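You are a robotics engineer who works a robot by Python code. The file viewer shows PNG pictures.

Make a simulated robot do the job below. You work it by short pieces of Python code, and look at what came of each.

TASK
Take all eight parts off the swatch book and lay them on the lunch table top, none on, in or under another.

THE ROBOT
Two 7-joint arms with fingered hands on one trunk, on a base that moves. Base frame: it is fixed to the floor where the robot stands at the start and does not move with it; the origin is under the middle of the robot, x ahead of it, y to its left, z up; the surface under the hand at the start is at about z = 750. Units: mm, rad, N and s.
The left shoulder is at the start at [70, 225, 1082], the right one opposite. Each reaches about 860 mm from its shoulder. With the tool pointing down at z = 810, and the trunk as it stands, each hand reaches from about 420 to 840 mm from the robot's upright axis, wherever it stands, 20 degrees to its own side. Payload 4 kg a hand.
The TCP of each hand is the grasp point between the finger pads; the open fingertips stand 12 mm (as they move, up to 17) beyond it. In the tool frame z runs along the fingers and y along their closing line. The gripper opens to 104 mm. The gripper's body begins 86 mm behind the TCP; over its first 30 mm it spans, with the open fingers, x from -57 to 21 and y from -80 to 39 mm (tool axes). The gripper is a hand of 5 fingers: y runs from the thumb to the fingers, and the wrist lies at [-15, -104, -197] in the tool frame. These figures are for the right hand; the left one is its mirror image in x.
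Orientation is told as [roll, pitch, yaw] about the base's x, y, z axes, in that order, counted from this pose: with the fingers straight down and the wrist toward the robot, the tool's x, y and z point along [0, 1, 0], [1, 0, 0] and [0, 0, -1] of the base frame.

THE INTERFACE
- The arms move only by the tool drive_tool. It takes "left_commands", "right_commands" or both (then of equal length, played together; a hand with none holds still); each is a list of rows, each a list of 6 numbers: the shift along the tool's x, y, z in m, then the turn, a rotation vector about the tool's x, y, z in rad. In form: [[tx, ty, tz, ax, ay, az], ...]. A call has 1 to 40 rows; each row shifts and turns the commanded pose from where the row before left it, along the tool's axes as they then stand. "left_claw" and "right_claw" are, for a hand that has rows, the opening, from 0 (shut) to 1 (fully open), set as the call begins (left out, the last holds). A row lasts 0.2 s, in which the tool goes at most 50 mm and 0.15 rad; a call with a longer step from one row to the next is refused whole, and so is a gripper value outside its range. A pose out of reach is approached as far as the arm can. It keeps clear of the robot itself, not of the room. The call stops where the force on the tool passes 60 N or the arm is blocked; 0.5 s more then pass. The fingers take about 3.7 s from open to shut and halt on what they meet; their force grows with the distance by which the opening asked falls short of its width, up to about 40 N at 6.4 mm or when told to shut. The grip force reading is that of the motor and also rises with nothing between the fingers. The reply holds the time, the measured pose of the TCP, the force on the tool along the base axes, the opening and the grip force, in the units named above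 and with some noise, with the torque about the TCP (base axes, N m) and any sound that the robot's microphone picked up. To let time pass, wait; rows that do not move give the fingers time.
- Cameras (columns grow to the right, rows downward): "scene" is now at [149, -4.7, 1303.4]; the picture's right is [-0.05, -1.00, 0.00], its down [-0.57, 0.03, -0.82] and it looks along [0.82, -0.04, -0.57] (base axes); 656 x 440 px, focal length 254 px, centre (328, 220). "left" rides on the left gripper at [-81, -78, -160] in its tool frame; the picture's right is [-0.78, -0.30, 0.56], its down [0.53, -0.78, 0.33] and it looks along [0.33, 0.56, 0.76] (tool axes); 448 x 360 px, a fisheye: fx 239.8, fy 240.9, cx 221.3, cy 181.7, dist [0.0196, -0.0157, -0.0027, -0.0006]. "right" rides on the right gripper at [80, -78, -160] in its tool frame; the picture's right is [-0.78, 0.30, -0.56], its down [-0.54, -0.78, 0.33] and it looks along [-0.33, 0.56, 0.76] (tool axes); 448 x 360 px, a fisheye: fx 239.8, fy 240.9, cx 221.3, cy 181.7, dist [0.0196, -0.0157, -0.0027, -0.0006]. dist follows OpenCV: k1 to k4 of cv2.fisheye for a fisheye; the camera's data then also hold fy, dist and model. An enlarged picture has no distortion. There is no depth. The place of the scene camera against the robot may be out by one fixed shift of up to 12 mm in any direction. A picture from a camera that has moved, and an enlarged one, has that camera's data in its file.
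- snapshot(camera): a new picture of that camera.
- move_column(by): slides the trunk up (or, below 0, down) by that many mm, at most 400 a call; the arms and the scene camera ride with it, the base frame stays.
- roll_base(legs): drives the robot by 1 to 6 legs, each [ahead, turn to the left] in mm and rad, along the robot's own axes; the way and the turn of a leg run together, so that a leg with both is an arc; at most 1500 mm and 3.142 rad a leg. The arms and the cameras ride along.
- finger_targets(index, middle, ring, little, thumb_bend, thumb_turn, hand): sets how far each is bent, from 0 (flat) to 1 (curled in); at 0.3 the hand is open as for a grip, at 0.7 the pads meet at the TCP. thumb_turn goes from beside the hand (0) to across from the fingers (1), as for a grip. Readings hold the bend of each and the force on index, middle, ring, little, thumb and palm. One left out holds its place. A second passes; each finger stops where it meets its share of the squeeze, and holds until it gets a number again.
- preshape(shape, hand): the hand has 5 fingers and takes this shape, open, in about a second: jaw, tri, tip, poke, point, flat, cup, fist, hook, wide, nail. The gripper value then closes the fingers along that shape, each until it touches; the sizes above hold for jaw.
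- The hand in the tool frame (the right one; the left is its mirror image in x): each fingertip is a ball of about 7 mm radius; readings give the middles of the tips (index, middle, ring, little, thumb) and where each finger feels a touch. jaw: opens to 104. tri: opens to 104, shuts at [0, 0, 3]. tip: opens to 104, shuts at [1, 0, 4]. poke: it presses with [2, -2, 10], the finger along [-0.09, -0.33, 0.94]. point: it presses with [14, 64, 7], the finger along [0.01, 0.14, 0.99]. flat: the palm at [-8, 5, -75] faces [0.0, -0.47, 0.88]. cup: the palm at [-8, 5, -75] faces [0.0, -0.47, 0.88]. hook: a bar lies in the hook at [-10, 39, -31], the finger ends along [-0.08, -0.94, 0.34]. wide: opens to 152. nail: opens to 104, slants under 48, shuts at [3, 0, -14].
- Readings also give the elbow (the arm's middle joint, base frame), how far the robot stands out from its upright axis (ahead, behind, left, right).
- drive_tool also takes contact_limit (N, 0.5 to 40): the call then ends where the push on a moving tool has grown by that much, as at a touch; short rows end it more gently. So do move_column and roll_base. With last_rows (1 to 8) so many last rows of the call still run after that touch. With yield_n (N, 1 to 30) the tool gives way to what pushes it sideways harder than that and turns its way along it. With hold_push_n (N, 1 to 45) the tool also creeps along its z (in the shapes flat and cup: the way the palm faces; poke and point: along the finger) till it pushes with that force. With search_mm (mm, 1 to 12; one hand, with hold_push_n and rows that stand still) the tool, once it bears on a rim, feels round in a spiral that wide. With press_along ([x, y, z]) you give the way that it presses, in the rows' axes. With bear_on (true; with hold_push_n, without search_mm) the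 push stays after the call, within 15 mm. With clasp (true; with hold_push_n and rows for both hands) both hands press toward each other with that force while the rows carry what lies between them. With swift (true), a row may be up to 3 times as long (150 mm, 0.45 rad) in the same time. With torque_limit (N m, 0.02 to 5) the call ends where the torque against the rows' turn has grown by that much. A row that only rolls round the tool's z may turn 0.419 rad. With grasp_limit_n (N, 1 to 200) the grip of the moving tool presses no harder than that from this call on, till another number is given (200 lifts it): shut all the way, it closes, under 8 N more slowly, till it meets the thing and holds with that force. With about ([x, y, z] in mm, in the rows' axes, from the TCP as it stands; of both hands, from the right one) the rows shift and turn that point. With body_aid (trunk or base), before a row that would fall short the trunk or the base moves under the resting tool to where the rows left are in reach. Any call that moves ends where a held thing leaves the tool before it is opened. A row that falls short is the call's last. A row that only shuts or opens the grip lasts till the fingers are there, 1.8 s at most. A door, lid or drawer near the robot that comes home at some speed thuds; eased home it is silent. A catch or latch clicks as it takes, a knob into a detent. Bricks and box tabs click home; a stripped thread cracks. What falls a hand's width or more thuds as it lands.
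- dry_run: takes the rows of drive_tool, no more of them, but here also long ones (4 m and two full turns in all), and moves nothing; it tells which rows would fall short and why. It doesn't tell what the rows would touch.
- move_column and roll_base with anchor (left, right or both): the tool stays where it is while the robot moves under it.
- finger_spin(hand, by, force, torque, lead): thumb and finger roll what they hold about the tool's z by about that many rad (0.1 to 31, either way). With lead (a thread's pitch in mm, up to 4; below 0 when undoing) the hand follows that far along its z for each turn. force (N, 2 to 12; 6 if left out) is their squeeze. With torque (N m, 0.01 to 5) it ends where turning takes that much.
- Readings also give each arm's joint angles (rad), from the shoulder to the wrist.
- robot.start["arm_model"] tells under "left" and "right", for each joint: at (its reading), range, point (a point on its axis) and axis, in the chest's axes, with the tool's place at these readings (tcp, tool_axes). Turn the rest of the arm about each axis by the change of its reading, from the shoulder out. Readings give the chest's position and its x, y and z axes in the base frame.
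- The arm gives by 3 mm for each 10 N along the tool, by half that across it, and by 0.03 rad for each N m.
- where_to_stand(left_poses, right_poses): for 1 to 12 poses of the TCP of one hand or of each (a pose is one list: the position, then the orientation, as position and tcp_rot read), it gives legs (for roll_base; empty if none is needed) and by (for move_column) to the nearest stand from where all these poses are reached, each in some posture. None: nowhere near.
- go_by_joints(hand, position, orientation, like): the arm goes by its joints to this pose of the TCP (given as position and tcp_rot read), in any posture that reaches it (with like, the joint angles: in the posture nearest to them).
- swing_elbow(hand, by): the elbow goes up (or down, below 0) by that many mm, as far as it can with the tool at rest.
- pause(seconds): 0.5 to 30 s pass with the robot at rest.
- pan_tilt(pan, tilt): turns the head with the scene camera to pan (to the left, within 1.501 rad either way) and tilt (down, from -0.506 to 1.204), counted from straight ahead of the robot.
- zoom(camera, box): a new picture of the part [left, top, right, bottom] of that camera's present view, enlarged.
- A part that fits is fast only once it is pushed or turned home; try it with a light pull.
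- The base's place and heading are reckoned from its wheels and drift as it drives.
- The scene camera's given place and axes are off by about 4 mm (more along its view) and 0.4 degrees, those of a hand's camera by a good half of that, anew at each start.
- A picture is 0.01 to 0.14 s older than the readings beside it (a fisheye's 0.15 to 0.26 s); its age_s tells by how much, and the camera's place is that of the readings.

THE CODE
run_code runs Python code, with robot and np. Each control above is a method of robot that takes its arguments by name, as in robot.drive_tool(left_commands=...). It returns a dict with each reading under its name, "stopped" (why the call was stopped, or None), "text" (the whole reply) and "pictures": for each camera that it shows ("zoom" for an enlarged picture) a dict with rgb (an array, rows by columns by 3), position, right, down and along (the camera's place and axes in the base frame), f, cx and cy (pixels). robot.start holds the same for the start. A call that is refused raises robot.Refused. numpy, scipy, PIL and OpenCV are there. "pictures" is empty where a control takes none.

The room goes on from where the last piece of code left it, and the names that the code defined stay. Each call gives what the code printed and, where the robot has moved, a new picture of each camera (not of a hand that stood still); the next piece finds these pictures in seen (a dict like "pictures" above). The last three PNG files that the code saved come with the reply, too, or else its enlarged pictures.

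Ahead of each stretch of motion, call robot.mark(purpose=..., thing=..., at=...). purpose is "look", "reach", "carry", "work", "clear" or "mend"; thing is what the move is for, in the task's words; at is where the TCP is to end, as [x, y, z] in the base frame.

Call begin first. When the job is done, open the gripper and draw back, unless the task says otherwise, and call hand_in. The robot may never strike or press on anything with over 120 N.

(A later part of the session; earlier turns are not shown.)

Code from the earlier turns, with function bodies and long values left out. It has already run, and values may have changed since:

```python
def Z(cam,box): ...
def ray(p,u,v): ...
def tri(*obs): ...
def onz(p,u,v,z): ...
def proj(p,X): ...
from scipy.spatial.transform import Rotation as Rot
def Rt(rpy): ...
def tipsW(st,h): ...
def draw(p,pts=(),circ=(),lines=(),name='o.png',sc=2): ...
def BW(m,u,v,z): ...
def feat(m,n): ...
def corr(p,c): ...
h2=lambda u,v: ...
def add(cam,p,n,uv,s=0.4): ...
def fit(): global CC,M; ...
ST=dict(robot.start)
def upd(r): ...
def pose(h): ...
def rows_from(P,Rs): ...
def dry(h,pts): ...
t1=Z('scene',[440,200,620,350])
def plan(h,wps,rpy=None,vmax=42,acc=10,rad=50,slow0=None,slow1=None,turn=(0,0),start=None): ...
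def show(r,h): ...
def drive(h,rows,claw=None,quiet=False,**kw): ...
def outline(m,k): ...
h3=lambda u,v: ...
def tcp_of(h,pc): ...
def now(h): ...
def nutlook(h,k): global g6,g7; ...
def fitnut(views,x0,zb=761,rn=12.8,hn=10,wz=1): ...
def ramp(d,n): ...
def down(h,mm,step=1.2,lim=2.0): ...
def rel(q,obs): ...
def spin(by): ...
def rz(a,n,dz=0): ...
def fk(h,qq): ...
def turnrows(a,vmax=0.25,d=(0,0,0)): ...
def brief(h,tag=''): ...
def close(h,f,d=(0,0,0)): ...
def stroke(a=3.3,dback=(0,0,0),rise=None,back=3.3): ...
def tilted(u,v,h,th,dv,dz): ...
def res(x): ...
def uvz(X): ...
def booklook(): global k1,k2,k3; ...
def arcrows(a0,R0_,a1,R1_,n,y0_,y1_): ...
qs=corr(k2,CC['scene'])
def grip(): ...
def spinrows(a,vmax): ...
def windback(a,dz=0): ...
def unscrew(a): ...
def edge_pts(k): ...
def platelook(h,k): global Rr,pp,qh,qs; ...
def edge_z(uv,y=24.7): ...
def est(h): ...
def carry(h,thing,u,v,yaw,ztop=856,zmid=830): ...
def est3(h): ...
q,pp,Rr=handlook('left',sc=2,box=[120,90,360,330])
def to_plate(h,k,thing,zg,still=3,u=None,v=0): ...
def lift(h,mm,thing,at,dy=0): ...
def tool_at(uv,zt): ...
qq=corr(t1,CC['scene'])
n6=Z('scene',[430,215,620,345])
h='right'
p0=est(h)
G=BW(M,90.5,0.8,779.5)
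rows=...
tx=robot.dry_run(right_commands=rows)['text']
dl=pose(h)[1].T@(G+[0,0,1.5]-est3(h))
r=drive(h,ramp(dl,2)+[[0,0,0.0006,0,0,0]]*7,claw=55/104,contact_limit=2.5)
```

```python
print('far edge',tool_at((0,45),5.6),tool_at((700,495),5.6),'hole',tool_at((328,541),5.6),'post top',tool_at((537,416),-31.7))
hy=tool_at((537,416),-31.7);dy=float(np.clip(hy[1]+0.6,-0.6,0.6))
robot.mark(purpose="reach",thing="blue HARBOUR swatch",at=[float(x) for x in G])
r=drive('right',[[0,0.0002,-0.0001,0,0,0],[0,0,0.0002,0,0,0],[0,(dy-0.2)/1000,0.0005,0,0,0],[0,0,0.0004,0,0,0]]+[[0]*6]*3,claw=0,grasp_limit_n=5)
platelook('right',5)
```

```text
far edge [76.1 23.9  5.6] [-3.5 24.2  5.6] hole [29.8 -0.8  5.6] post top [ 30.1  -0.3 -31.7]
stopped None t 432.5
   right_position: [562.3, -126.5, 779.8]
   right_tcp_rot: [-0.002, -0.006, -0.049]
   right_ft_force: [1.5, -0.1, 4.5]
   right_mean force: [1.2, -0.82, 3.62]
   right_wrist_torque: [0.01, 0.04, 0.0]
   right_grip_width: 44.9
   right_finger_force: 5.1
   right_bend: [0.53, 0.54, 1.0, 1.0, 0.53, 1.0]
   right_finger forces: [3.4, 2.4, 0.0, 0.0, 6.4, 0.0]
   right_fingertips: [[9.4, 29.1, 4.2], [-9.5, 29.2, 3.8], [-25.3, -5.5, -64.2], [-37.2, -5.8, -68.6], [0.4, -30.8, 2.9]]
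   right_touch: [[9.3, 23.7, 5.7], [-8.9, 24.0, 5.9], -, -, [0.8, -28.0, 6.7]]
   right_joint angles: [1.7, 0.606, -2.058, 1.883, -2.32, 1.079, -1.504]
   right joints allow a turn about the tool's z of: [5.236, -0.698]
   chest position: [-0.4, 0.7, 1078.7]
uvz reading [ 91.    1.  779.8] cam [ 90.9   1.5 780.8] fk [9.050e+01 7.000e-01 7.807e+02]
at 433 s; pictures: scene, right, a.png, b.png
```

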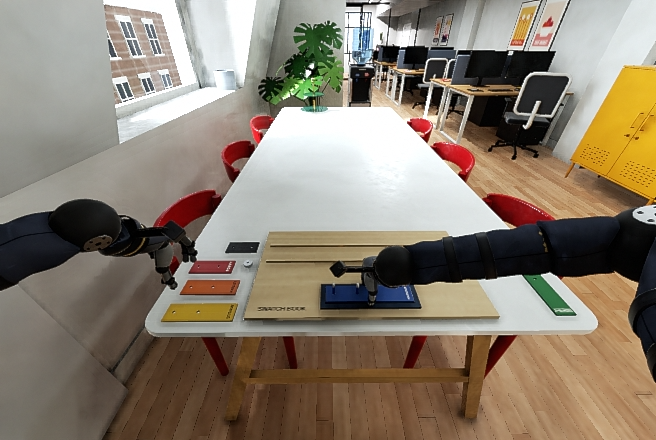

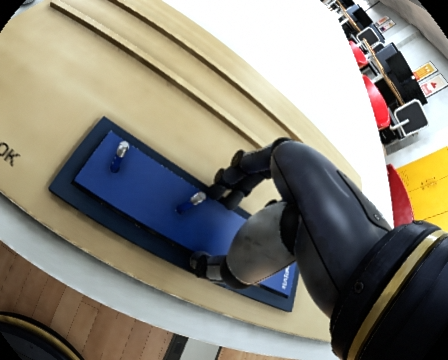

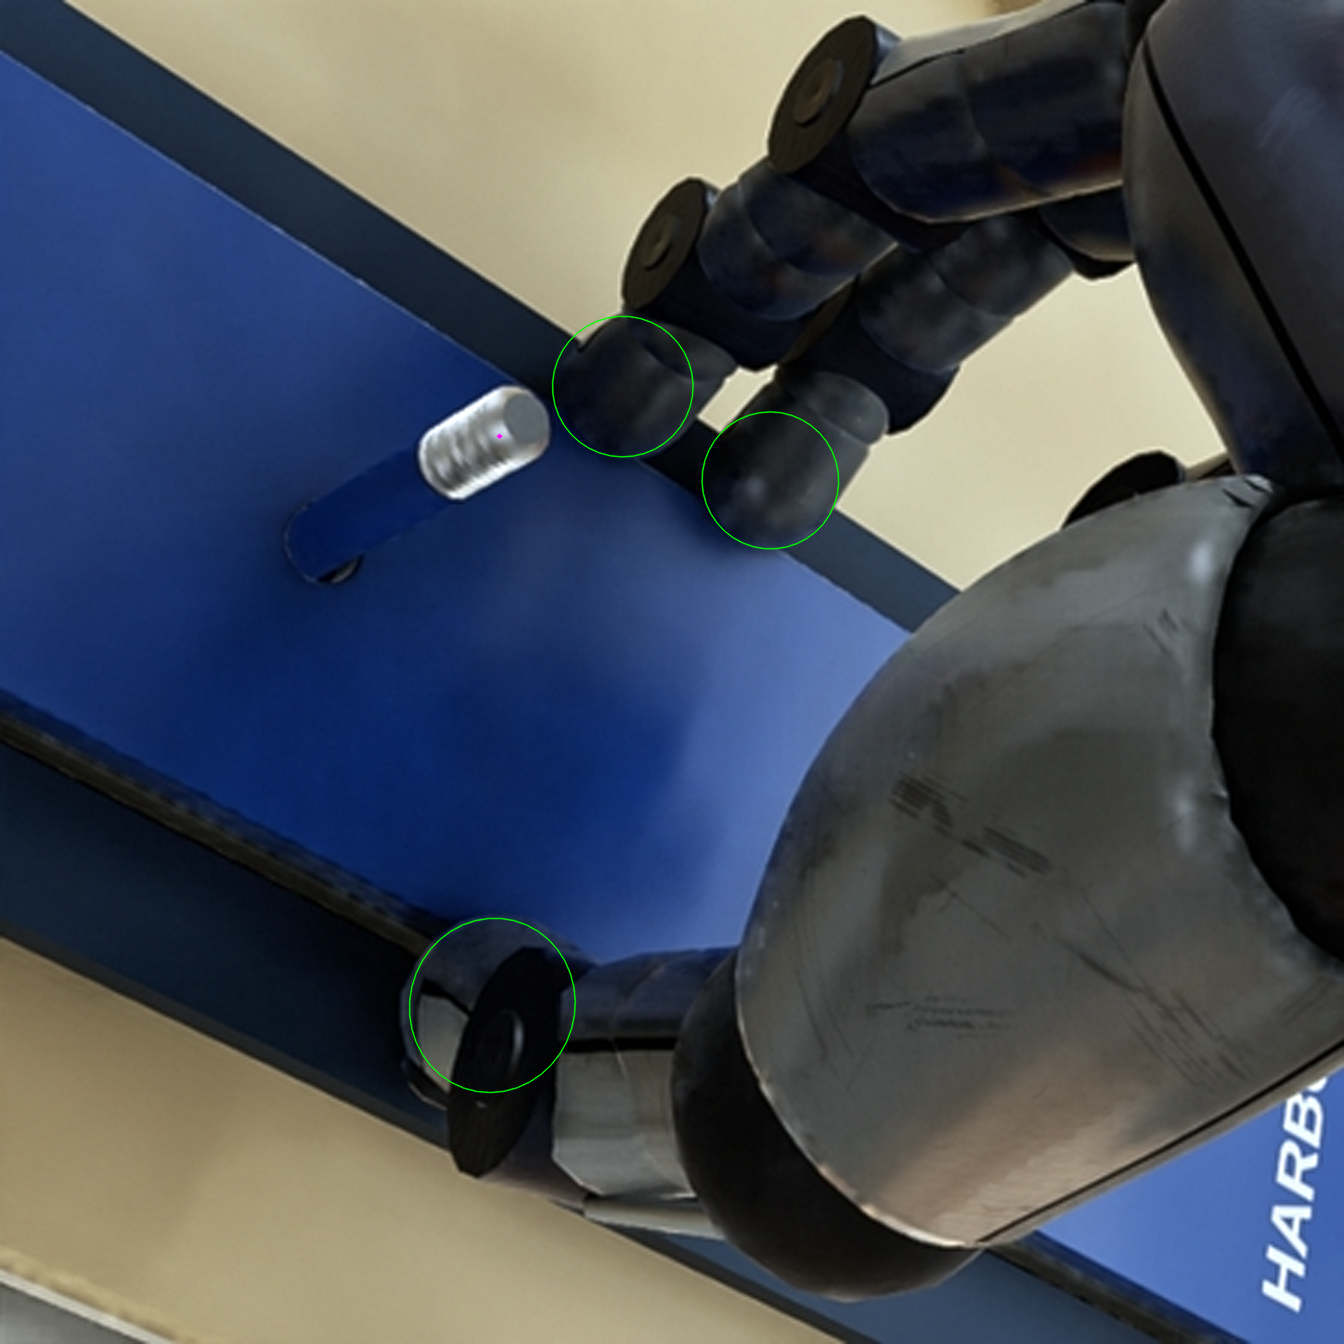

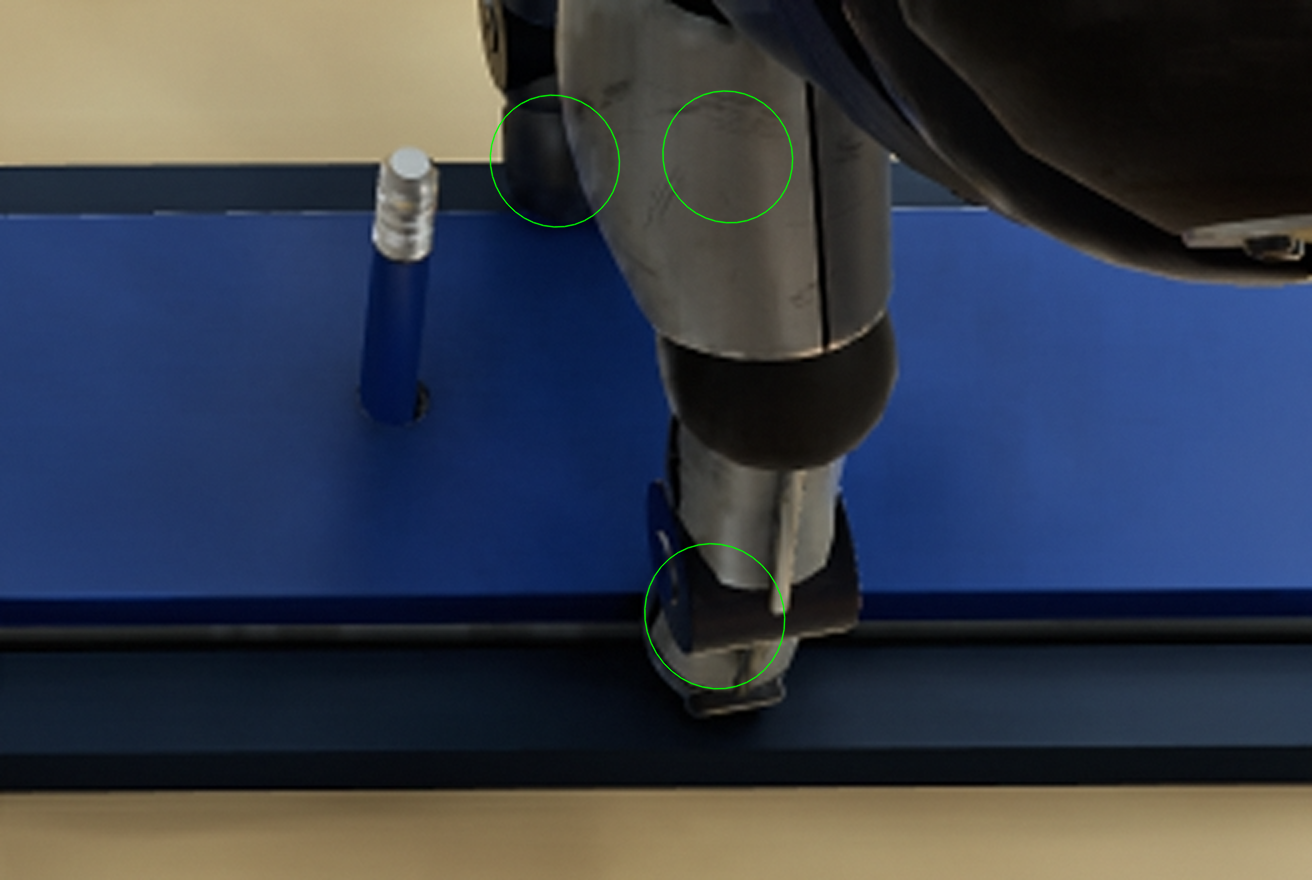

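```python
robot.mark(purpose="carry",thing="blue HARBOUR swatch",at=[float(x) for x in BW(M,490,45,762)])
r=drive('right',[[0.0003,0,-0.001,0,0,0],[0.0004,0,-0.0015,0,0,0]]+[[0,0,-0.0025,0,0,0]]*4+[[0,0,-0.0015,0,0,0]])
platelook('right',5)
```

```text
stopped stopped in row 7 (right hand): the held thing left the tool; the commanded pose is now the measured one t 434.1
   right_position: [561.6, -126.9, 791.5]
   right_tcp_rot: [-0.002, -0.002, -0.049]
   right_ft_force: [0.1, 0.2, 0.1]
   right_wrist_torque: [-0.04, 0.03, 0.01]
   right_grip_width: 27.3
   right_finger_force: 0.1
   right_bend: [0.61, 0.6, 0.98, 0.99, 0.6, 1.0]
   right_finger forces: [0.1, 0.0, 0.0, 0.0, 0.0, 0.0]
   right_fingertips: [[8.0, 19.9, 3.8], [-8.2, 21.5, 3.9], [-24.3, -6.2, -60.7], [-35.6, -8.1, -66.3], [0.5, -20.0, 3.3]]
   right_joint angles: [1.723, 0.609, -2.047, 1.895, -2.29, 1.093, -1.518]
   right joints allow a turn about the tool's z of: [5.236, -0.698]
   chest position: [-0.1, 0.7, 1078.7]
   stopped in row 7 (right hand): the held thing left the tool; the commanded pose is now the measured one
uvz reading [9.140e+01 3.000e-01 7.915e+02] cam [9.170e+01 5.000e-01 7.914e+02] fk [8.890e+01 1.000e-01 7.926e+02]
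at 435 s; pictures: scene, right, a.png, b.png
```

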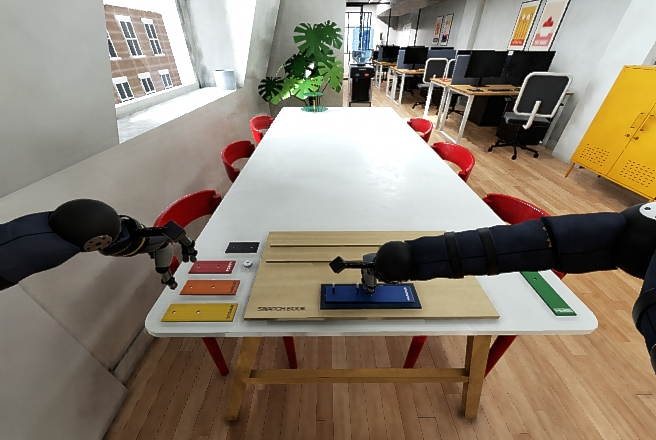

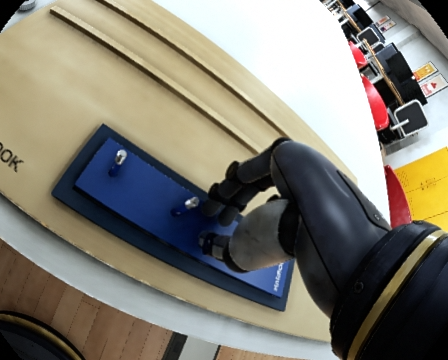

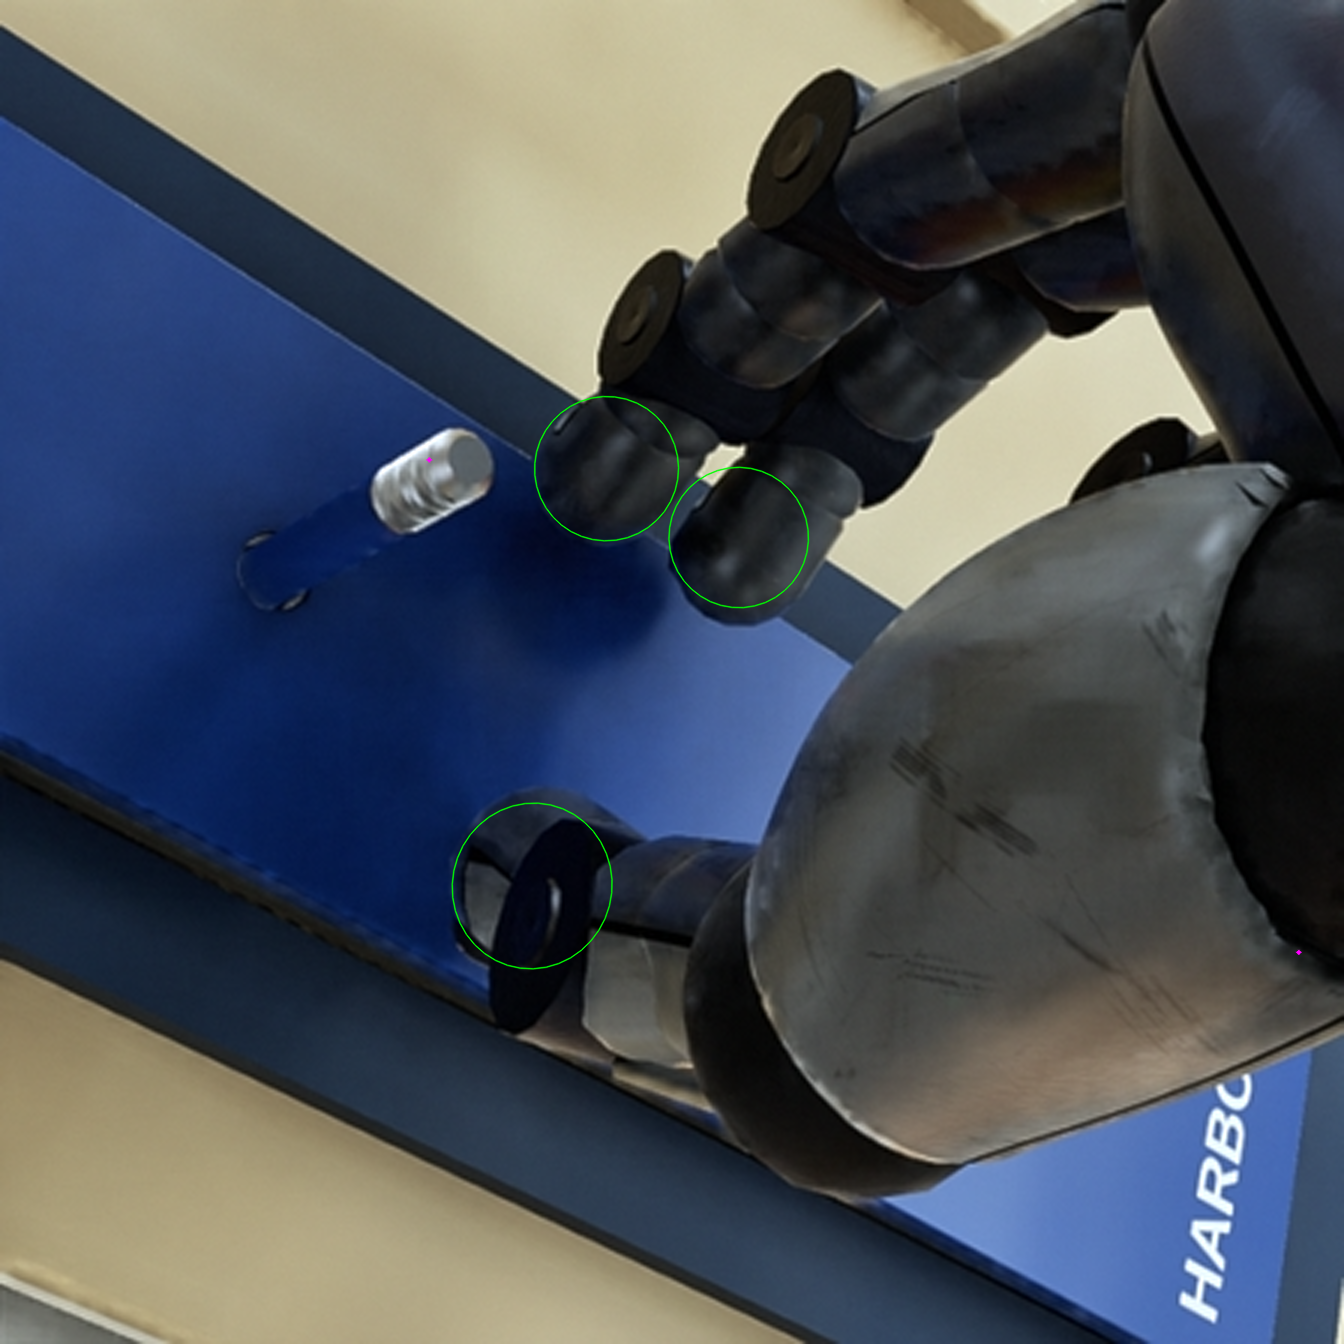

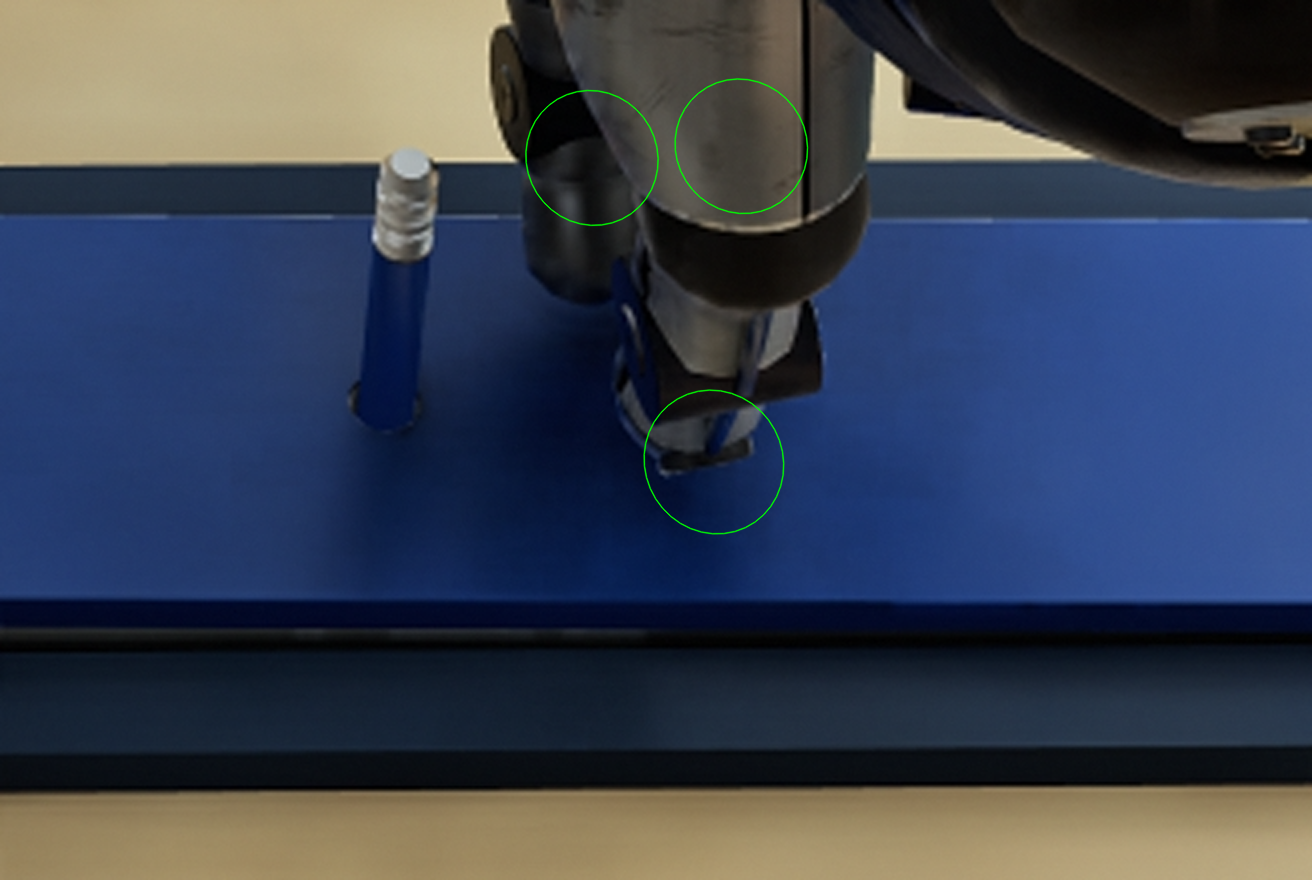

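```python
robot.mark(purpose="mend",thing="blue HARBOUR swatch",at=[float(x) for x in BW(M,92,0.8,765)])
show(upd(robot.preshape(shape='nail',hand='right')),'right')
r=drive('right',ramp((0,0,6),10),claw=54/104,grasp_limit_n=200,contact_limit=3)
platelook('right',5)
```

```text
stopped None t 435.8
   right_position: [561.7, -126.8, 791.4]
   right_tcp_rot: [-0.002, -0.002, -0.049]
   right_ft_force: [-0.5, -0.2, -0.7]
   right_wrist_torque: [-0.01, 0.01, 0.03]
   right_grip_width: 98.5
   right_finger_force: 0.1
   right_bend: [0.32, 0.91, 0.95, 0.96, 0.32, 0.97]
   right_finger forces: [0.0, 0.0, 0.0, 0.0, 0.1, 0.1]
   right_fingertips: [[1.5, 55.6, 4.4], [-9.2, -5.0, -43.2], [-25.2, -7.2, -55.0], [-36.3, -8.3, -62.3], [0.3, -58.0, 1.9]]
   right_joint angles: [1.721, 0.609, -2.047, 1.894, -2.29, 1.093, -1.518]
   chest position: [-0.1, 0.7, 1078.7]
stopped None t 438.8
   right_position: [562.0, -125.3, 785.8]
   right_tcp_rot: [-0.002, -0.002, -0.049]
   right_ft_force: [-0.2, -0.1, 0.8]
   right_wrist_torque: [-0.02, 0.01, 0.0]
   right_grip_width: 54.4
   right_finger_force: 0.2
   right_bend: [0.55, 0.93, 0.95, 0.96, 0.38, 1.0]
   right_finger forces: [0.0, 0.0, 0.0, 0.0, 0.0, 0.0]
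   right_fingertips: [[0.3, 33.0, -8.9], [-9.6, -4.1, -47.6], [-25.2, -7.2, -55.0], [-36.3, -8.2, -60.3], [-0.2, -34.8, -10.1]]
   right_joint angles: [1.71, 0.606, -2.051, 1.888, -2.302, 1.087, -1.513]
   right joints allow a turn about the tool's z of: [5.236, -0.698]
   chest position: [-0.2, 0.7, 1078.7]
uvz reading [8.980e+01 6.000e-01 7.858e+02] cam [ 89.4   2.3 785. ] fk [ 89.1  -0.  786.2]
at 439 s; pictures: scene, right, a.png, b.png
```

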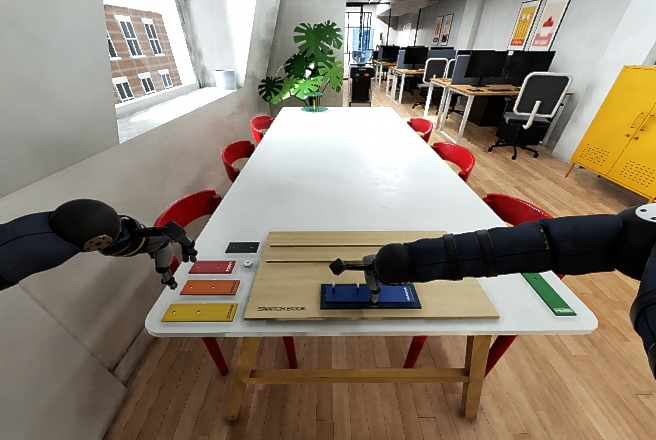

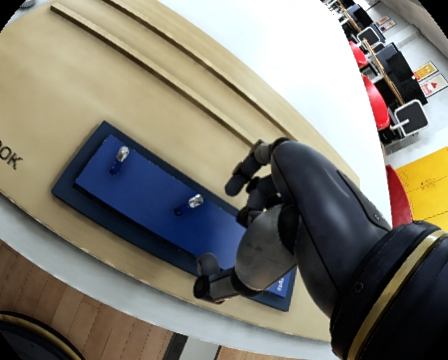

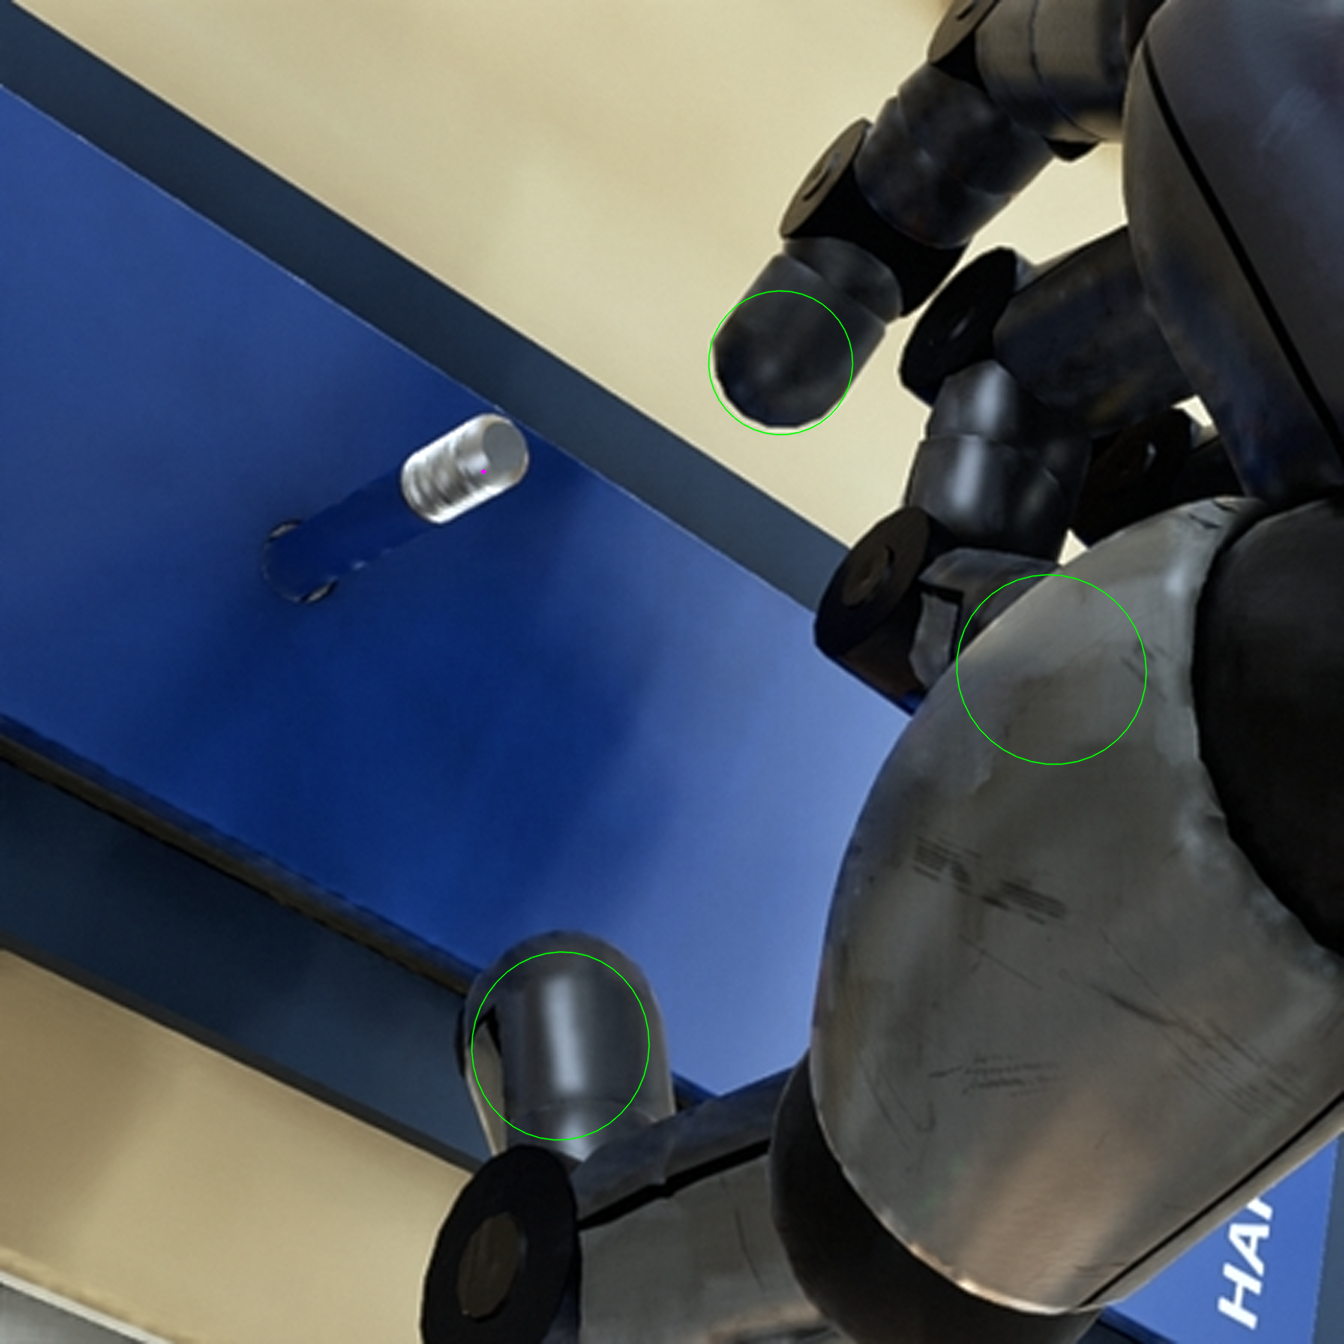

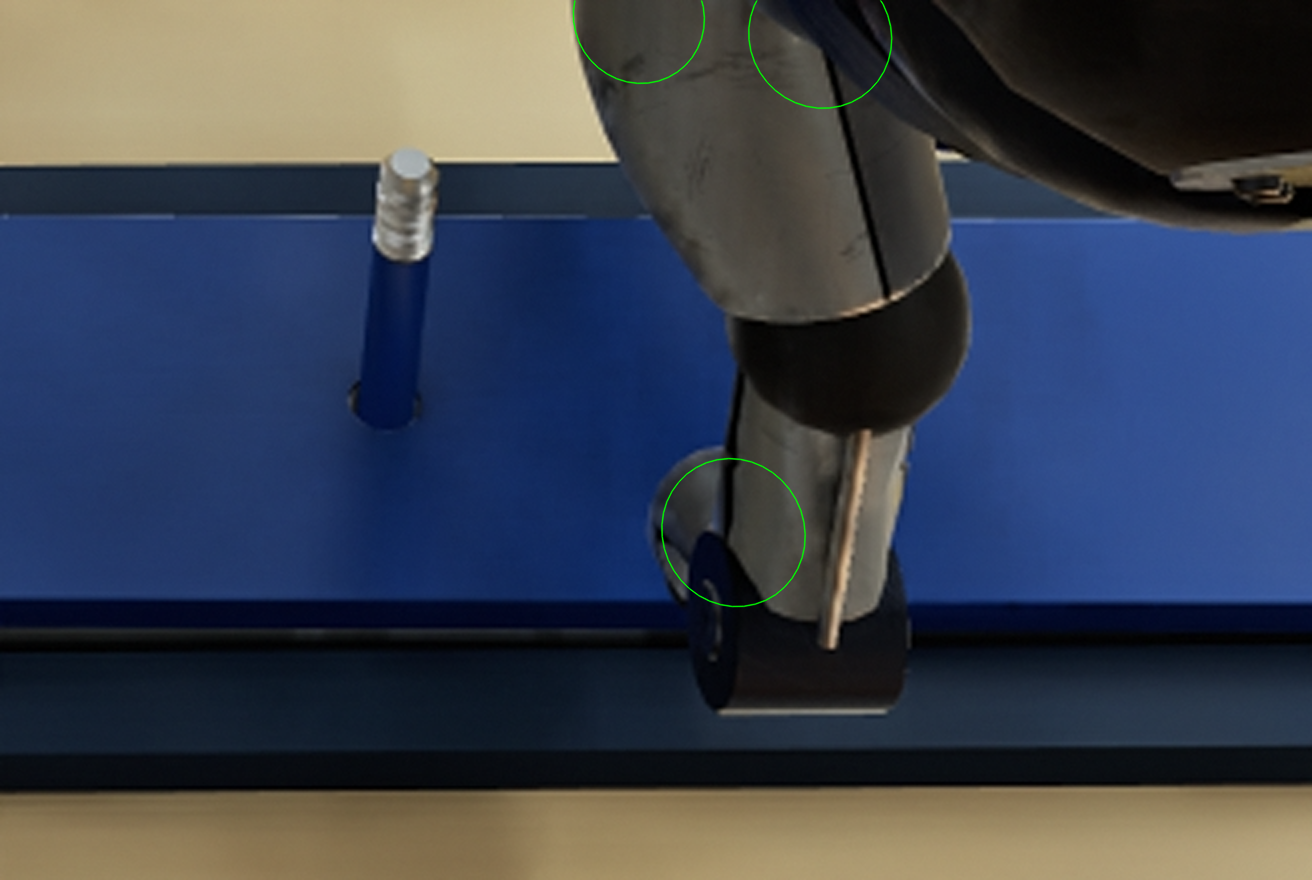

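```python
def tool_x(uv,xt):
    o,dd=ray(qh,*h3(*uv));ot=Rr.T@(o-pp);dl=Rr.T@dd;return (ot+dl*(xt-ot[0])/dl[0]).round(1)
X,e_=tri((qh,*h3(488,1262)),(qs,*h2(712,620)));print('thumb DIP cap',Rr.T@(X-pp),e_)
X,e_=tri((qh,*h3(565,1035)),(qs,*h2(728,525)));print('thumb ball',Rr.T@(X-pp),e_)
print('index DIP cap',[tool_x((818,183),x) for x in (6,7,8)],'ball',tool_x((782,357),0.3))
print('before: index DIP cap',[tool_x((657,240),x) for x in (15,16,17)],'ball',tool_x((625,385),9.2),'thumb cap',[tool_x((503,1048),x) for x in (5,6,7,8)],tool_x((492,1012),0))
g=Z('right',[185,240,235,310]);draw(g,name='a.png')
g=Z('right',[215,150,275,210]);draw(g,name='b.png')
sl=robot.snapshot(camera='left')['pictures']['left'];print(proj(sl,pp))
```

```text
thumb DIP cap [  4.54973911 -52.97326742 -19.28447648] [0.1, 0.1]
thumb ball [ -0.81091151 -33.69417078  -8.57187374] [0.3, 0.3]
index DIP cap [array([  6. ,  49. , -15.2]), array([  7. ,  47.3, -17.2]), array([  8. ,  45.6, -19.2])] ball [ 0.3 33.7 -8.9]
before: index DIP cap [array([15. , 40.5, -3.8]), array([16. , 38.7, -6.2]), array([17. , 36.8, -8.7])] ball [ 9.2 29.3  4.1] thumb cap [array([  5. , -37.3, -11.2]), array([  6. , -37.9, -13.2]), array([  7. , -38.4, -15.3]), array([  8. , -38.9, -17.3])] [  0.  -31.3   3.2]
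[479.13483038  59.59189732]
at 439 s; pictures: a.png, b.png
```

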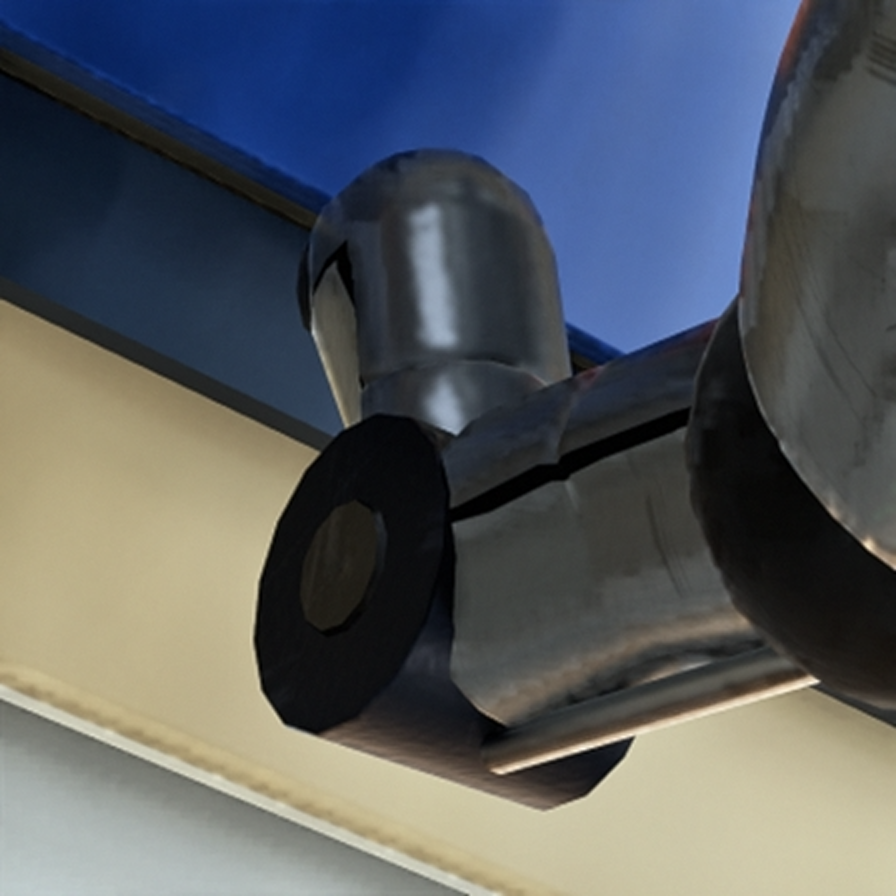

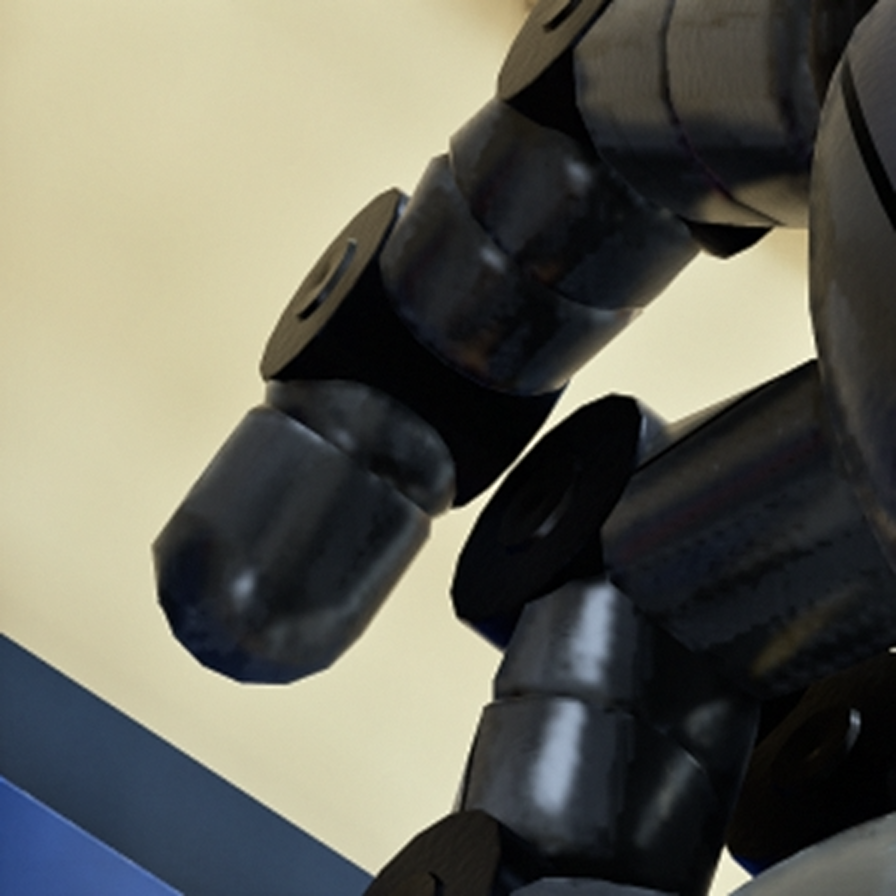

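```python
g=Z('scene',[315,268,375,308]);qq=corr(g,CC['scene']);draw(qq,pts=[feat(M,('nut',0)),feat(M,('nut',1))],name='b.png')
for rp in ([-0.85,0,-0.25],[-0.8,0,-0.045],[-0.75,0,-0.4]):
    Rl=Rt(rp);PL=BW(M,0,0.5,804)-Rl[:,2]*3.5
    rowsL=plan('left',[PL-Rl[:,2]*90,PL-Rl[:,2]*0],rp,vmax=36,acc=8,rad=[(80,50)],slow1=(15,6),turn=(0,40),start=(est('left'),pose('left')[1]))
    print(rp,len(rowsL),robot.dry_run(left_commands=rowsL+[list(Rl.T@[0,-0.002,0.011])+[0,0,0]])['text'])
```

```text
[-0.85, 0, -0.25] 17 every row is in reach
left fingertips at the last pose, as now bent (base frame): [[601.0, -53.0, 821.0], [604.0, -42.0, 807.0], [575.0, 22.0, 834.0], [577.0, 35.0, 831.0], [530.0, -28.0, 815.0]]
[-0.8, 0, -0.045] 17 every row is in reach
left fingertips at the last pose, as now bent (base frame): [[603.0, -46.0, 821.0], [604.0, -34.0, 808.0], [562.0, 22.0, 838.0], [562.0, 34.0, 835.0], [529.0, -36.0, 815.0]]
[-0.75, 0, -0.4] 17 every row is in reach
left fingertips at the last pose, as now bent (base frame): [[598.0, -59.0, 821.0], [603.0, -47.0, 808.0], [583.0, 18.0, 841.0], [587.0, 31.0, 838.0], [532.0, -23.0, 815.0]]
at 439 s; pictures: scene, b.png
```

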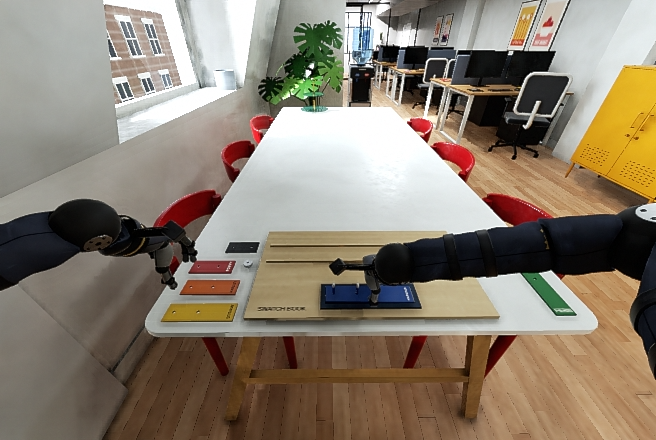

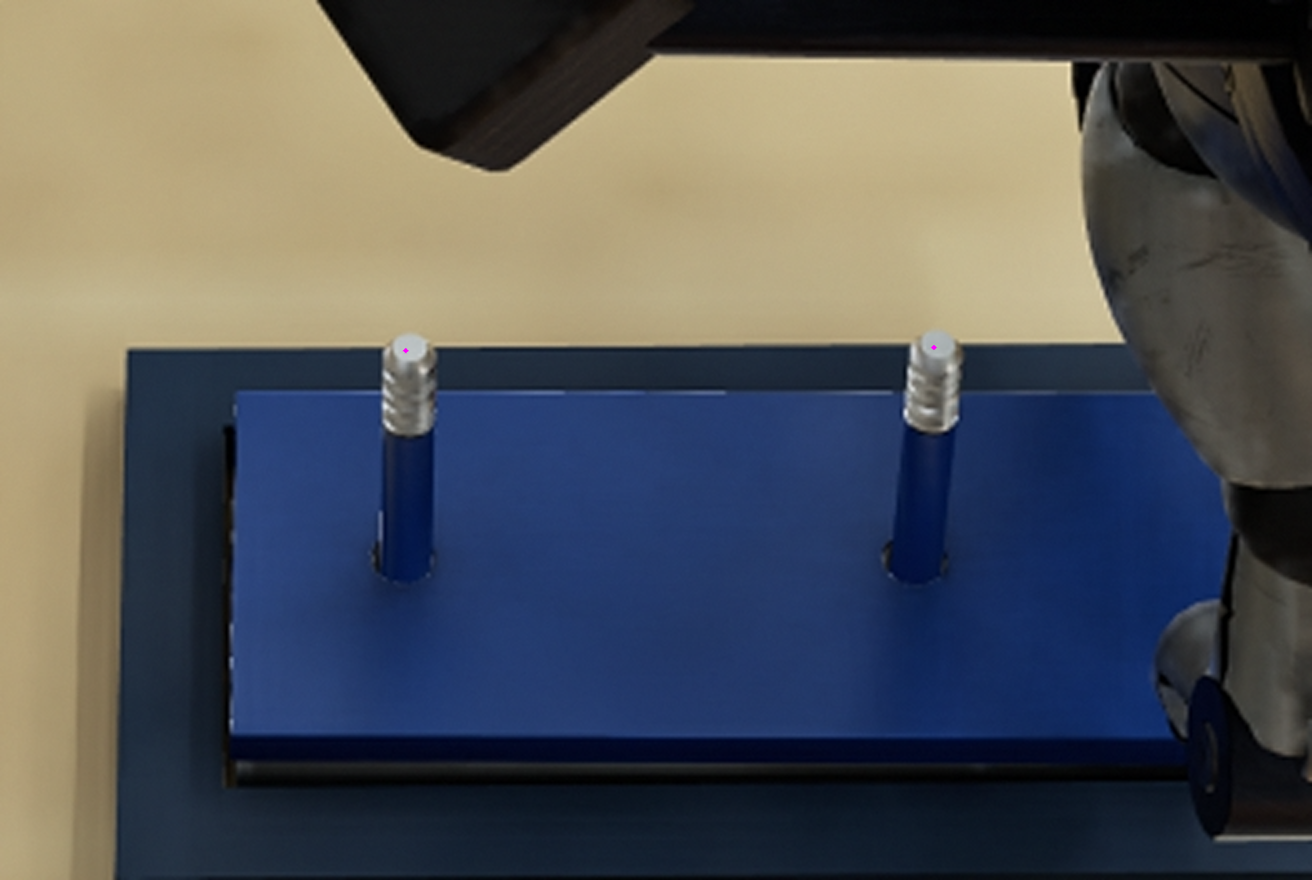

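```python
rp=[-0.85,0,-0.15];Rl=Rt(rp);PL=BW(M,0.3,1.0,804)-Rl[:,2]*3.5
rowsL=plan('left',[PL-Rl[:,2]*90,PL-Rl[:,2]*1],rp,vmax=36,acc=8,rad=[(80,50)],slow1=(15,6),turn=(0,60),start=(est('left'),pose('left')[1]))
pr=est3('right')+[0,0,5];Rr=pose('right')[1];GR=BW(M,91,0.8,782.3);RG=Rt([0.054,0,-0.047])
dR=np.r_[Rr.T@(GR-pr),Rot.from_matrix(Rr.T@RG).as_rotvec()];print(dR)
rowsR=[[0]*6]*2+ramp(dR,8);rowsR+=[[0]*6]*(len(rowsL)-len(rowsR))
tx=robot.dry_run(left_commands=rowsL)['text'];print(tx.split('\n')[0]);assert 'every row' in tx
robot.mark(purpose="mend",thing="post of the swatch book, to raise the blue HARBOUR swatch above the frame",at=[float(x) for x in PL])
drive('right',ramp((0,0,-5),2),quiet=True)
upd(robot.preshape(shape='tri',hand='right'));upd(robot.preshape(shape='tip',hand='left'))
r=upd(robot.drive_tool(left_commands=[list(map(float,x)) for x in rowsL],right_commands=[list(map(float,x)) for x in rowsR],left_claw=22/104,right_claw=60/104,grasp_limit_n=200))
show(r,'left');brief('right')
def postlook():
    global qh,qs,pp,Rr
    g=Z('left',[195,190,270,265]);pp,Rr=tcp_of('left',g);qh=corr(g,CC['left']);Tt=np.array(ST['left_fingertips'])
    draw(qh,pts=[pp+Rr@[0,-0.5,3.5]],lines=[[pp+Rr@[0,-0.5,3.5]+[0,0,z_] for z_ in (-30,7)]],circ=[(pp+Rr@Tt[i],7) for i in (0,4)],name='a.png')
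    g=Z('scene',[312,262,392,315]);qs=corr(g,CC['scene']);draw(qs,name='b.png')
    draw(Z('right',[40,100,260,290]),name='c.png',sc=3)
postlook();print(uvz(est3('left')),uvz(PL),uvz(est3('right')))
```

```text
[-1.39131986e+00 -6.84586047e-01  8.11939533e+00  2.05158558e-03
  5.60019627e-02 -1.94758374e-03]
every row is in reach
stopped None t 445.4
   left_position: [566.8, -34.3, 806.5]
   left_tcp_rot: [-0.847, 0.0, -0.151]
   left_ft_force: [-0.4, -1.0, -0.3]
   left_wrist_torque: [0.01, 0.0, -0.01]
   left_grip_width: 20.8
   left_finger_force: 0.1
   left_bend: [0.61, 0.93, 0.95, 0.96, 0.61, 1.0]
   left_finger forces: [0.1, 0.0, 0.0, 0.0, 0.1, 0.0]
   left_fingertips: [[0.2, 16.4, 3.5], [9.7, -3.3, -46.9], [24.7, -7.5, -55.6], [35.7, -7.9, -62.2], [0.0, -18.6, 3.0]]
   left_joint angles: [1.171, 0.621, -1.503, 1.698, 0.932, -0.459, 1.429]
   left joints allow a turn about the tool's z of: [2.269, -2.793]
   right joints allow a turn about the tool's z of: [5.236, -0.698]
   chest position: [1.0, -0.4, 1079.0]
 None t 445.4 [561.8, -127.4, 784.7] [0.051, -0.003, -0.051] F [-0.6, -0.2, -0.2] w 58.8 ff [0.1, 0.0, 0.0, 0.1, 0.1, 0.0]
[-8.000e-01  1.800e+00  8.074e+02] [ -2.3   1.3 806.3] [ 91.7   1.4 783.1]
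at 445 s; pictures: scene, right, left, a.png, b.png, c.png
```

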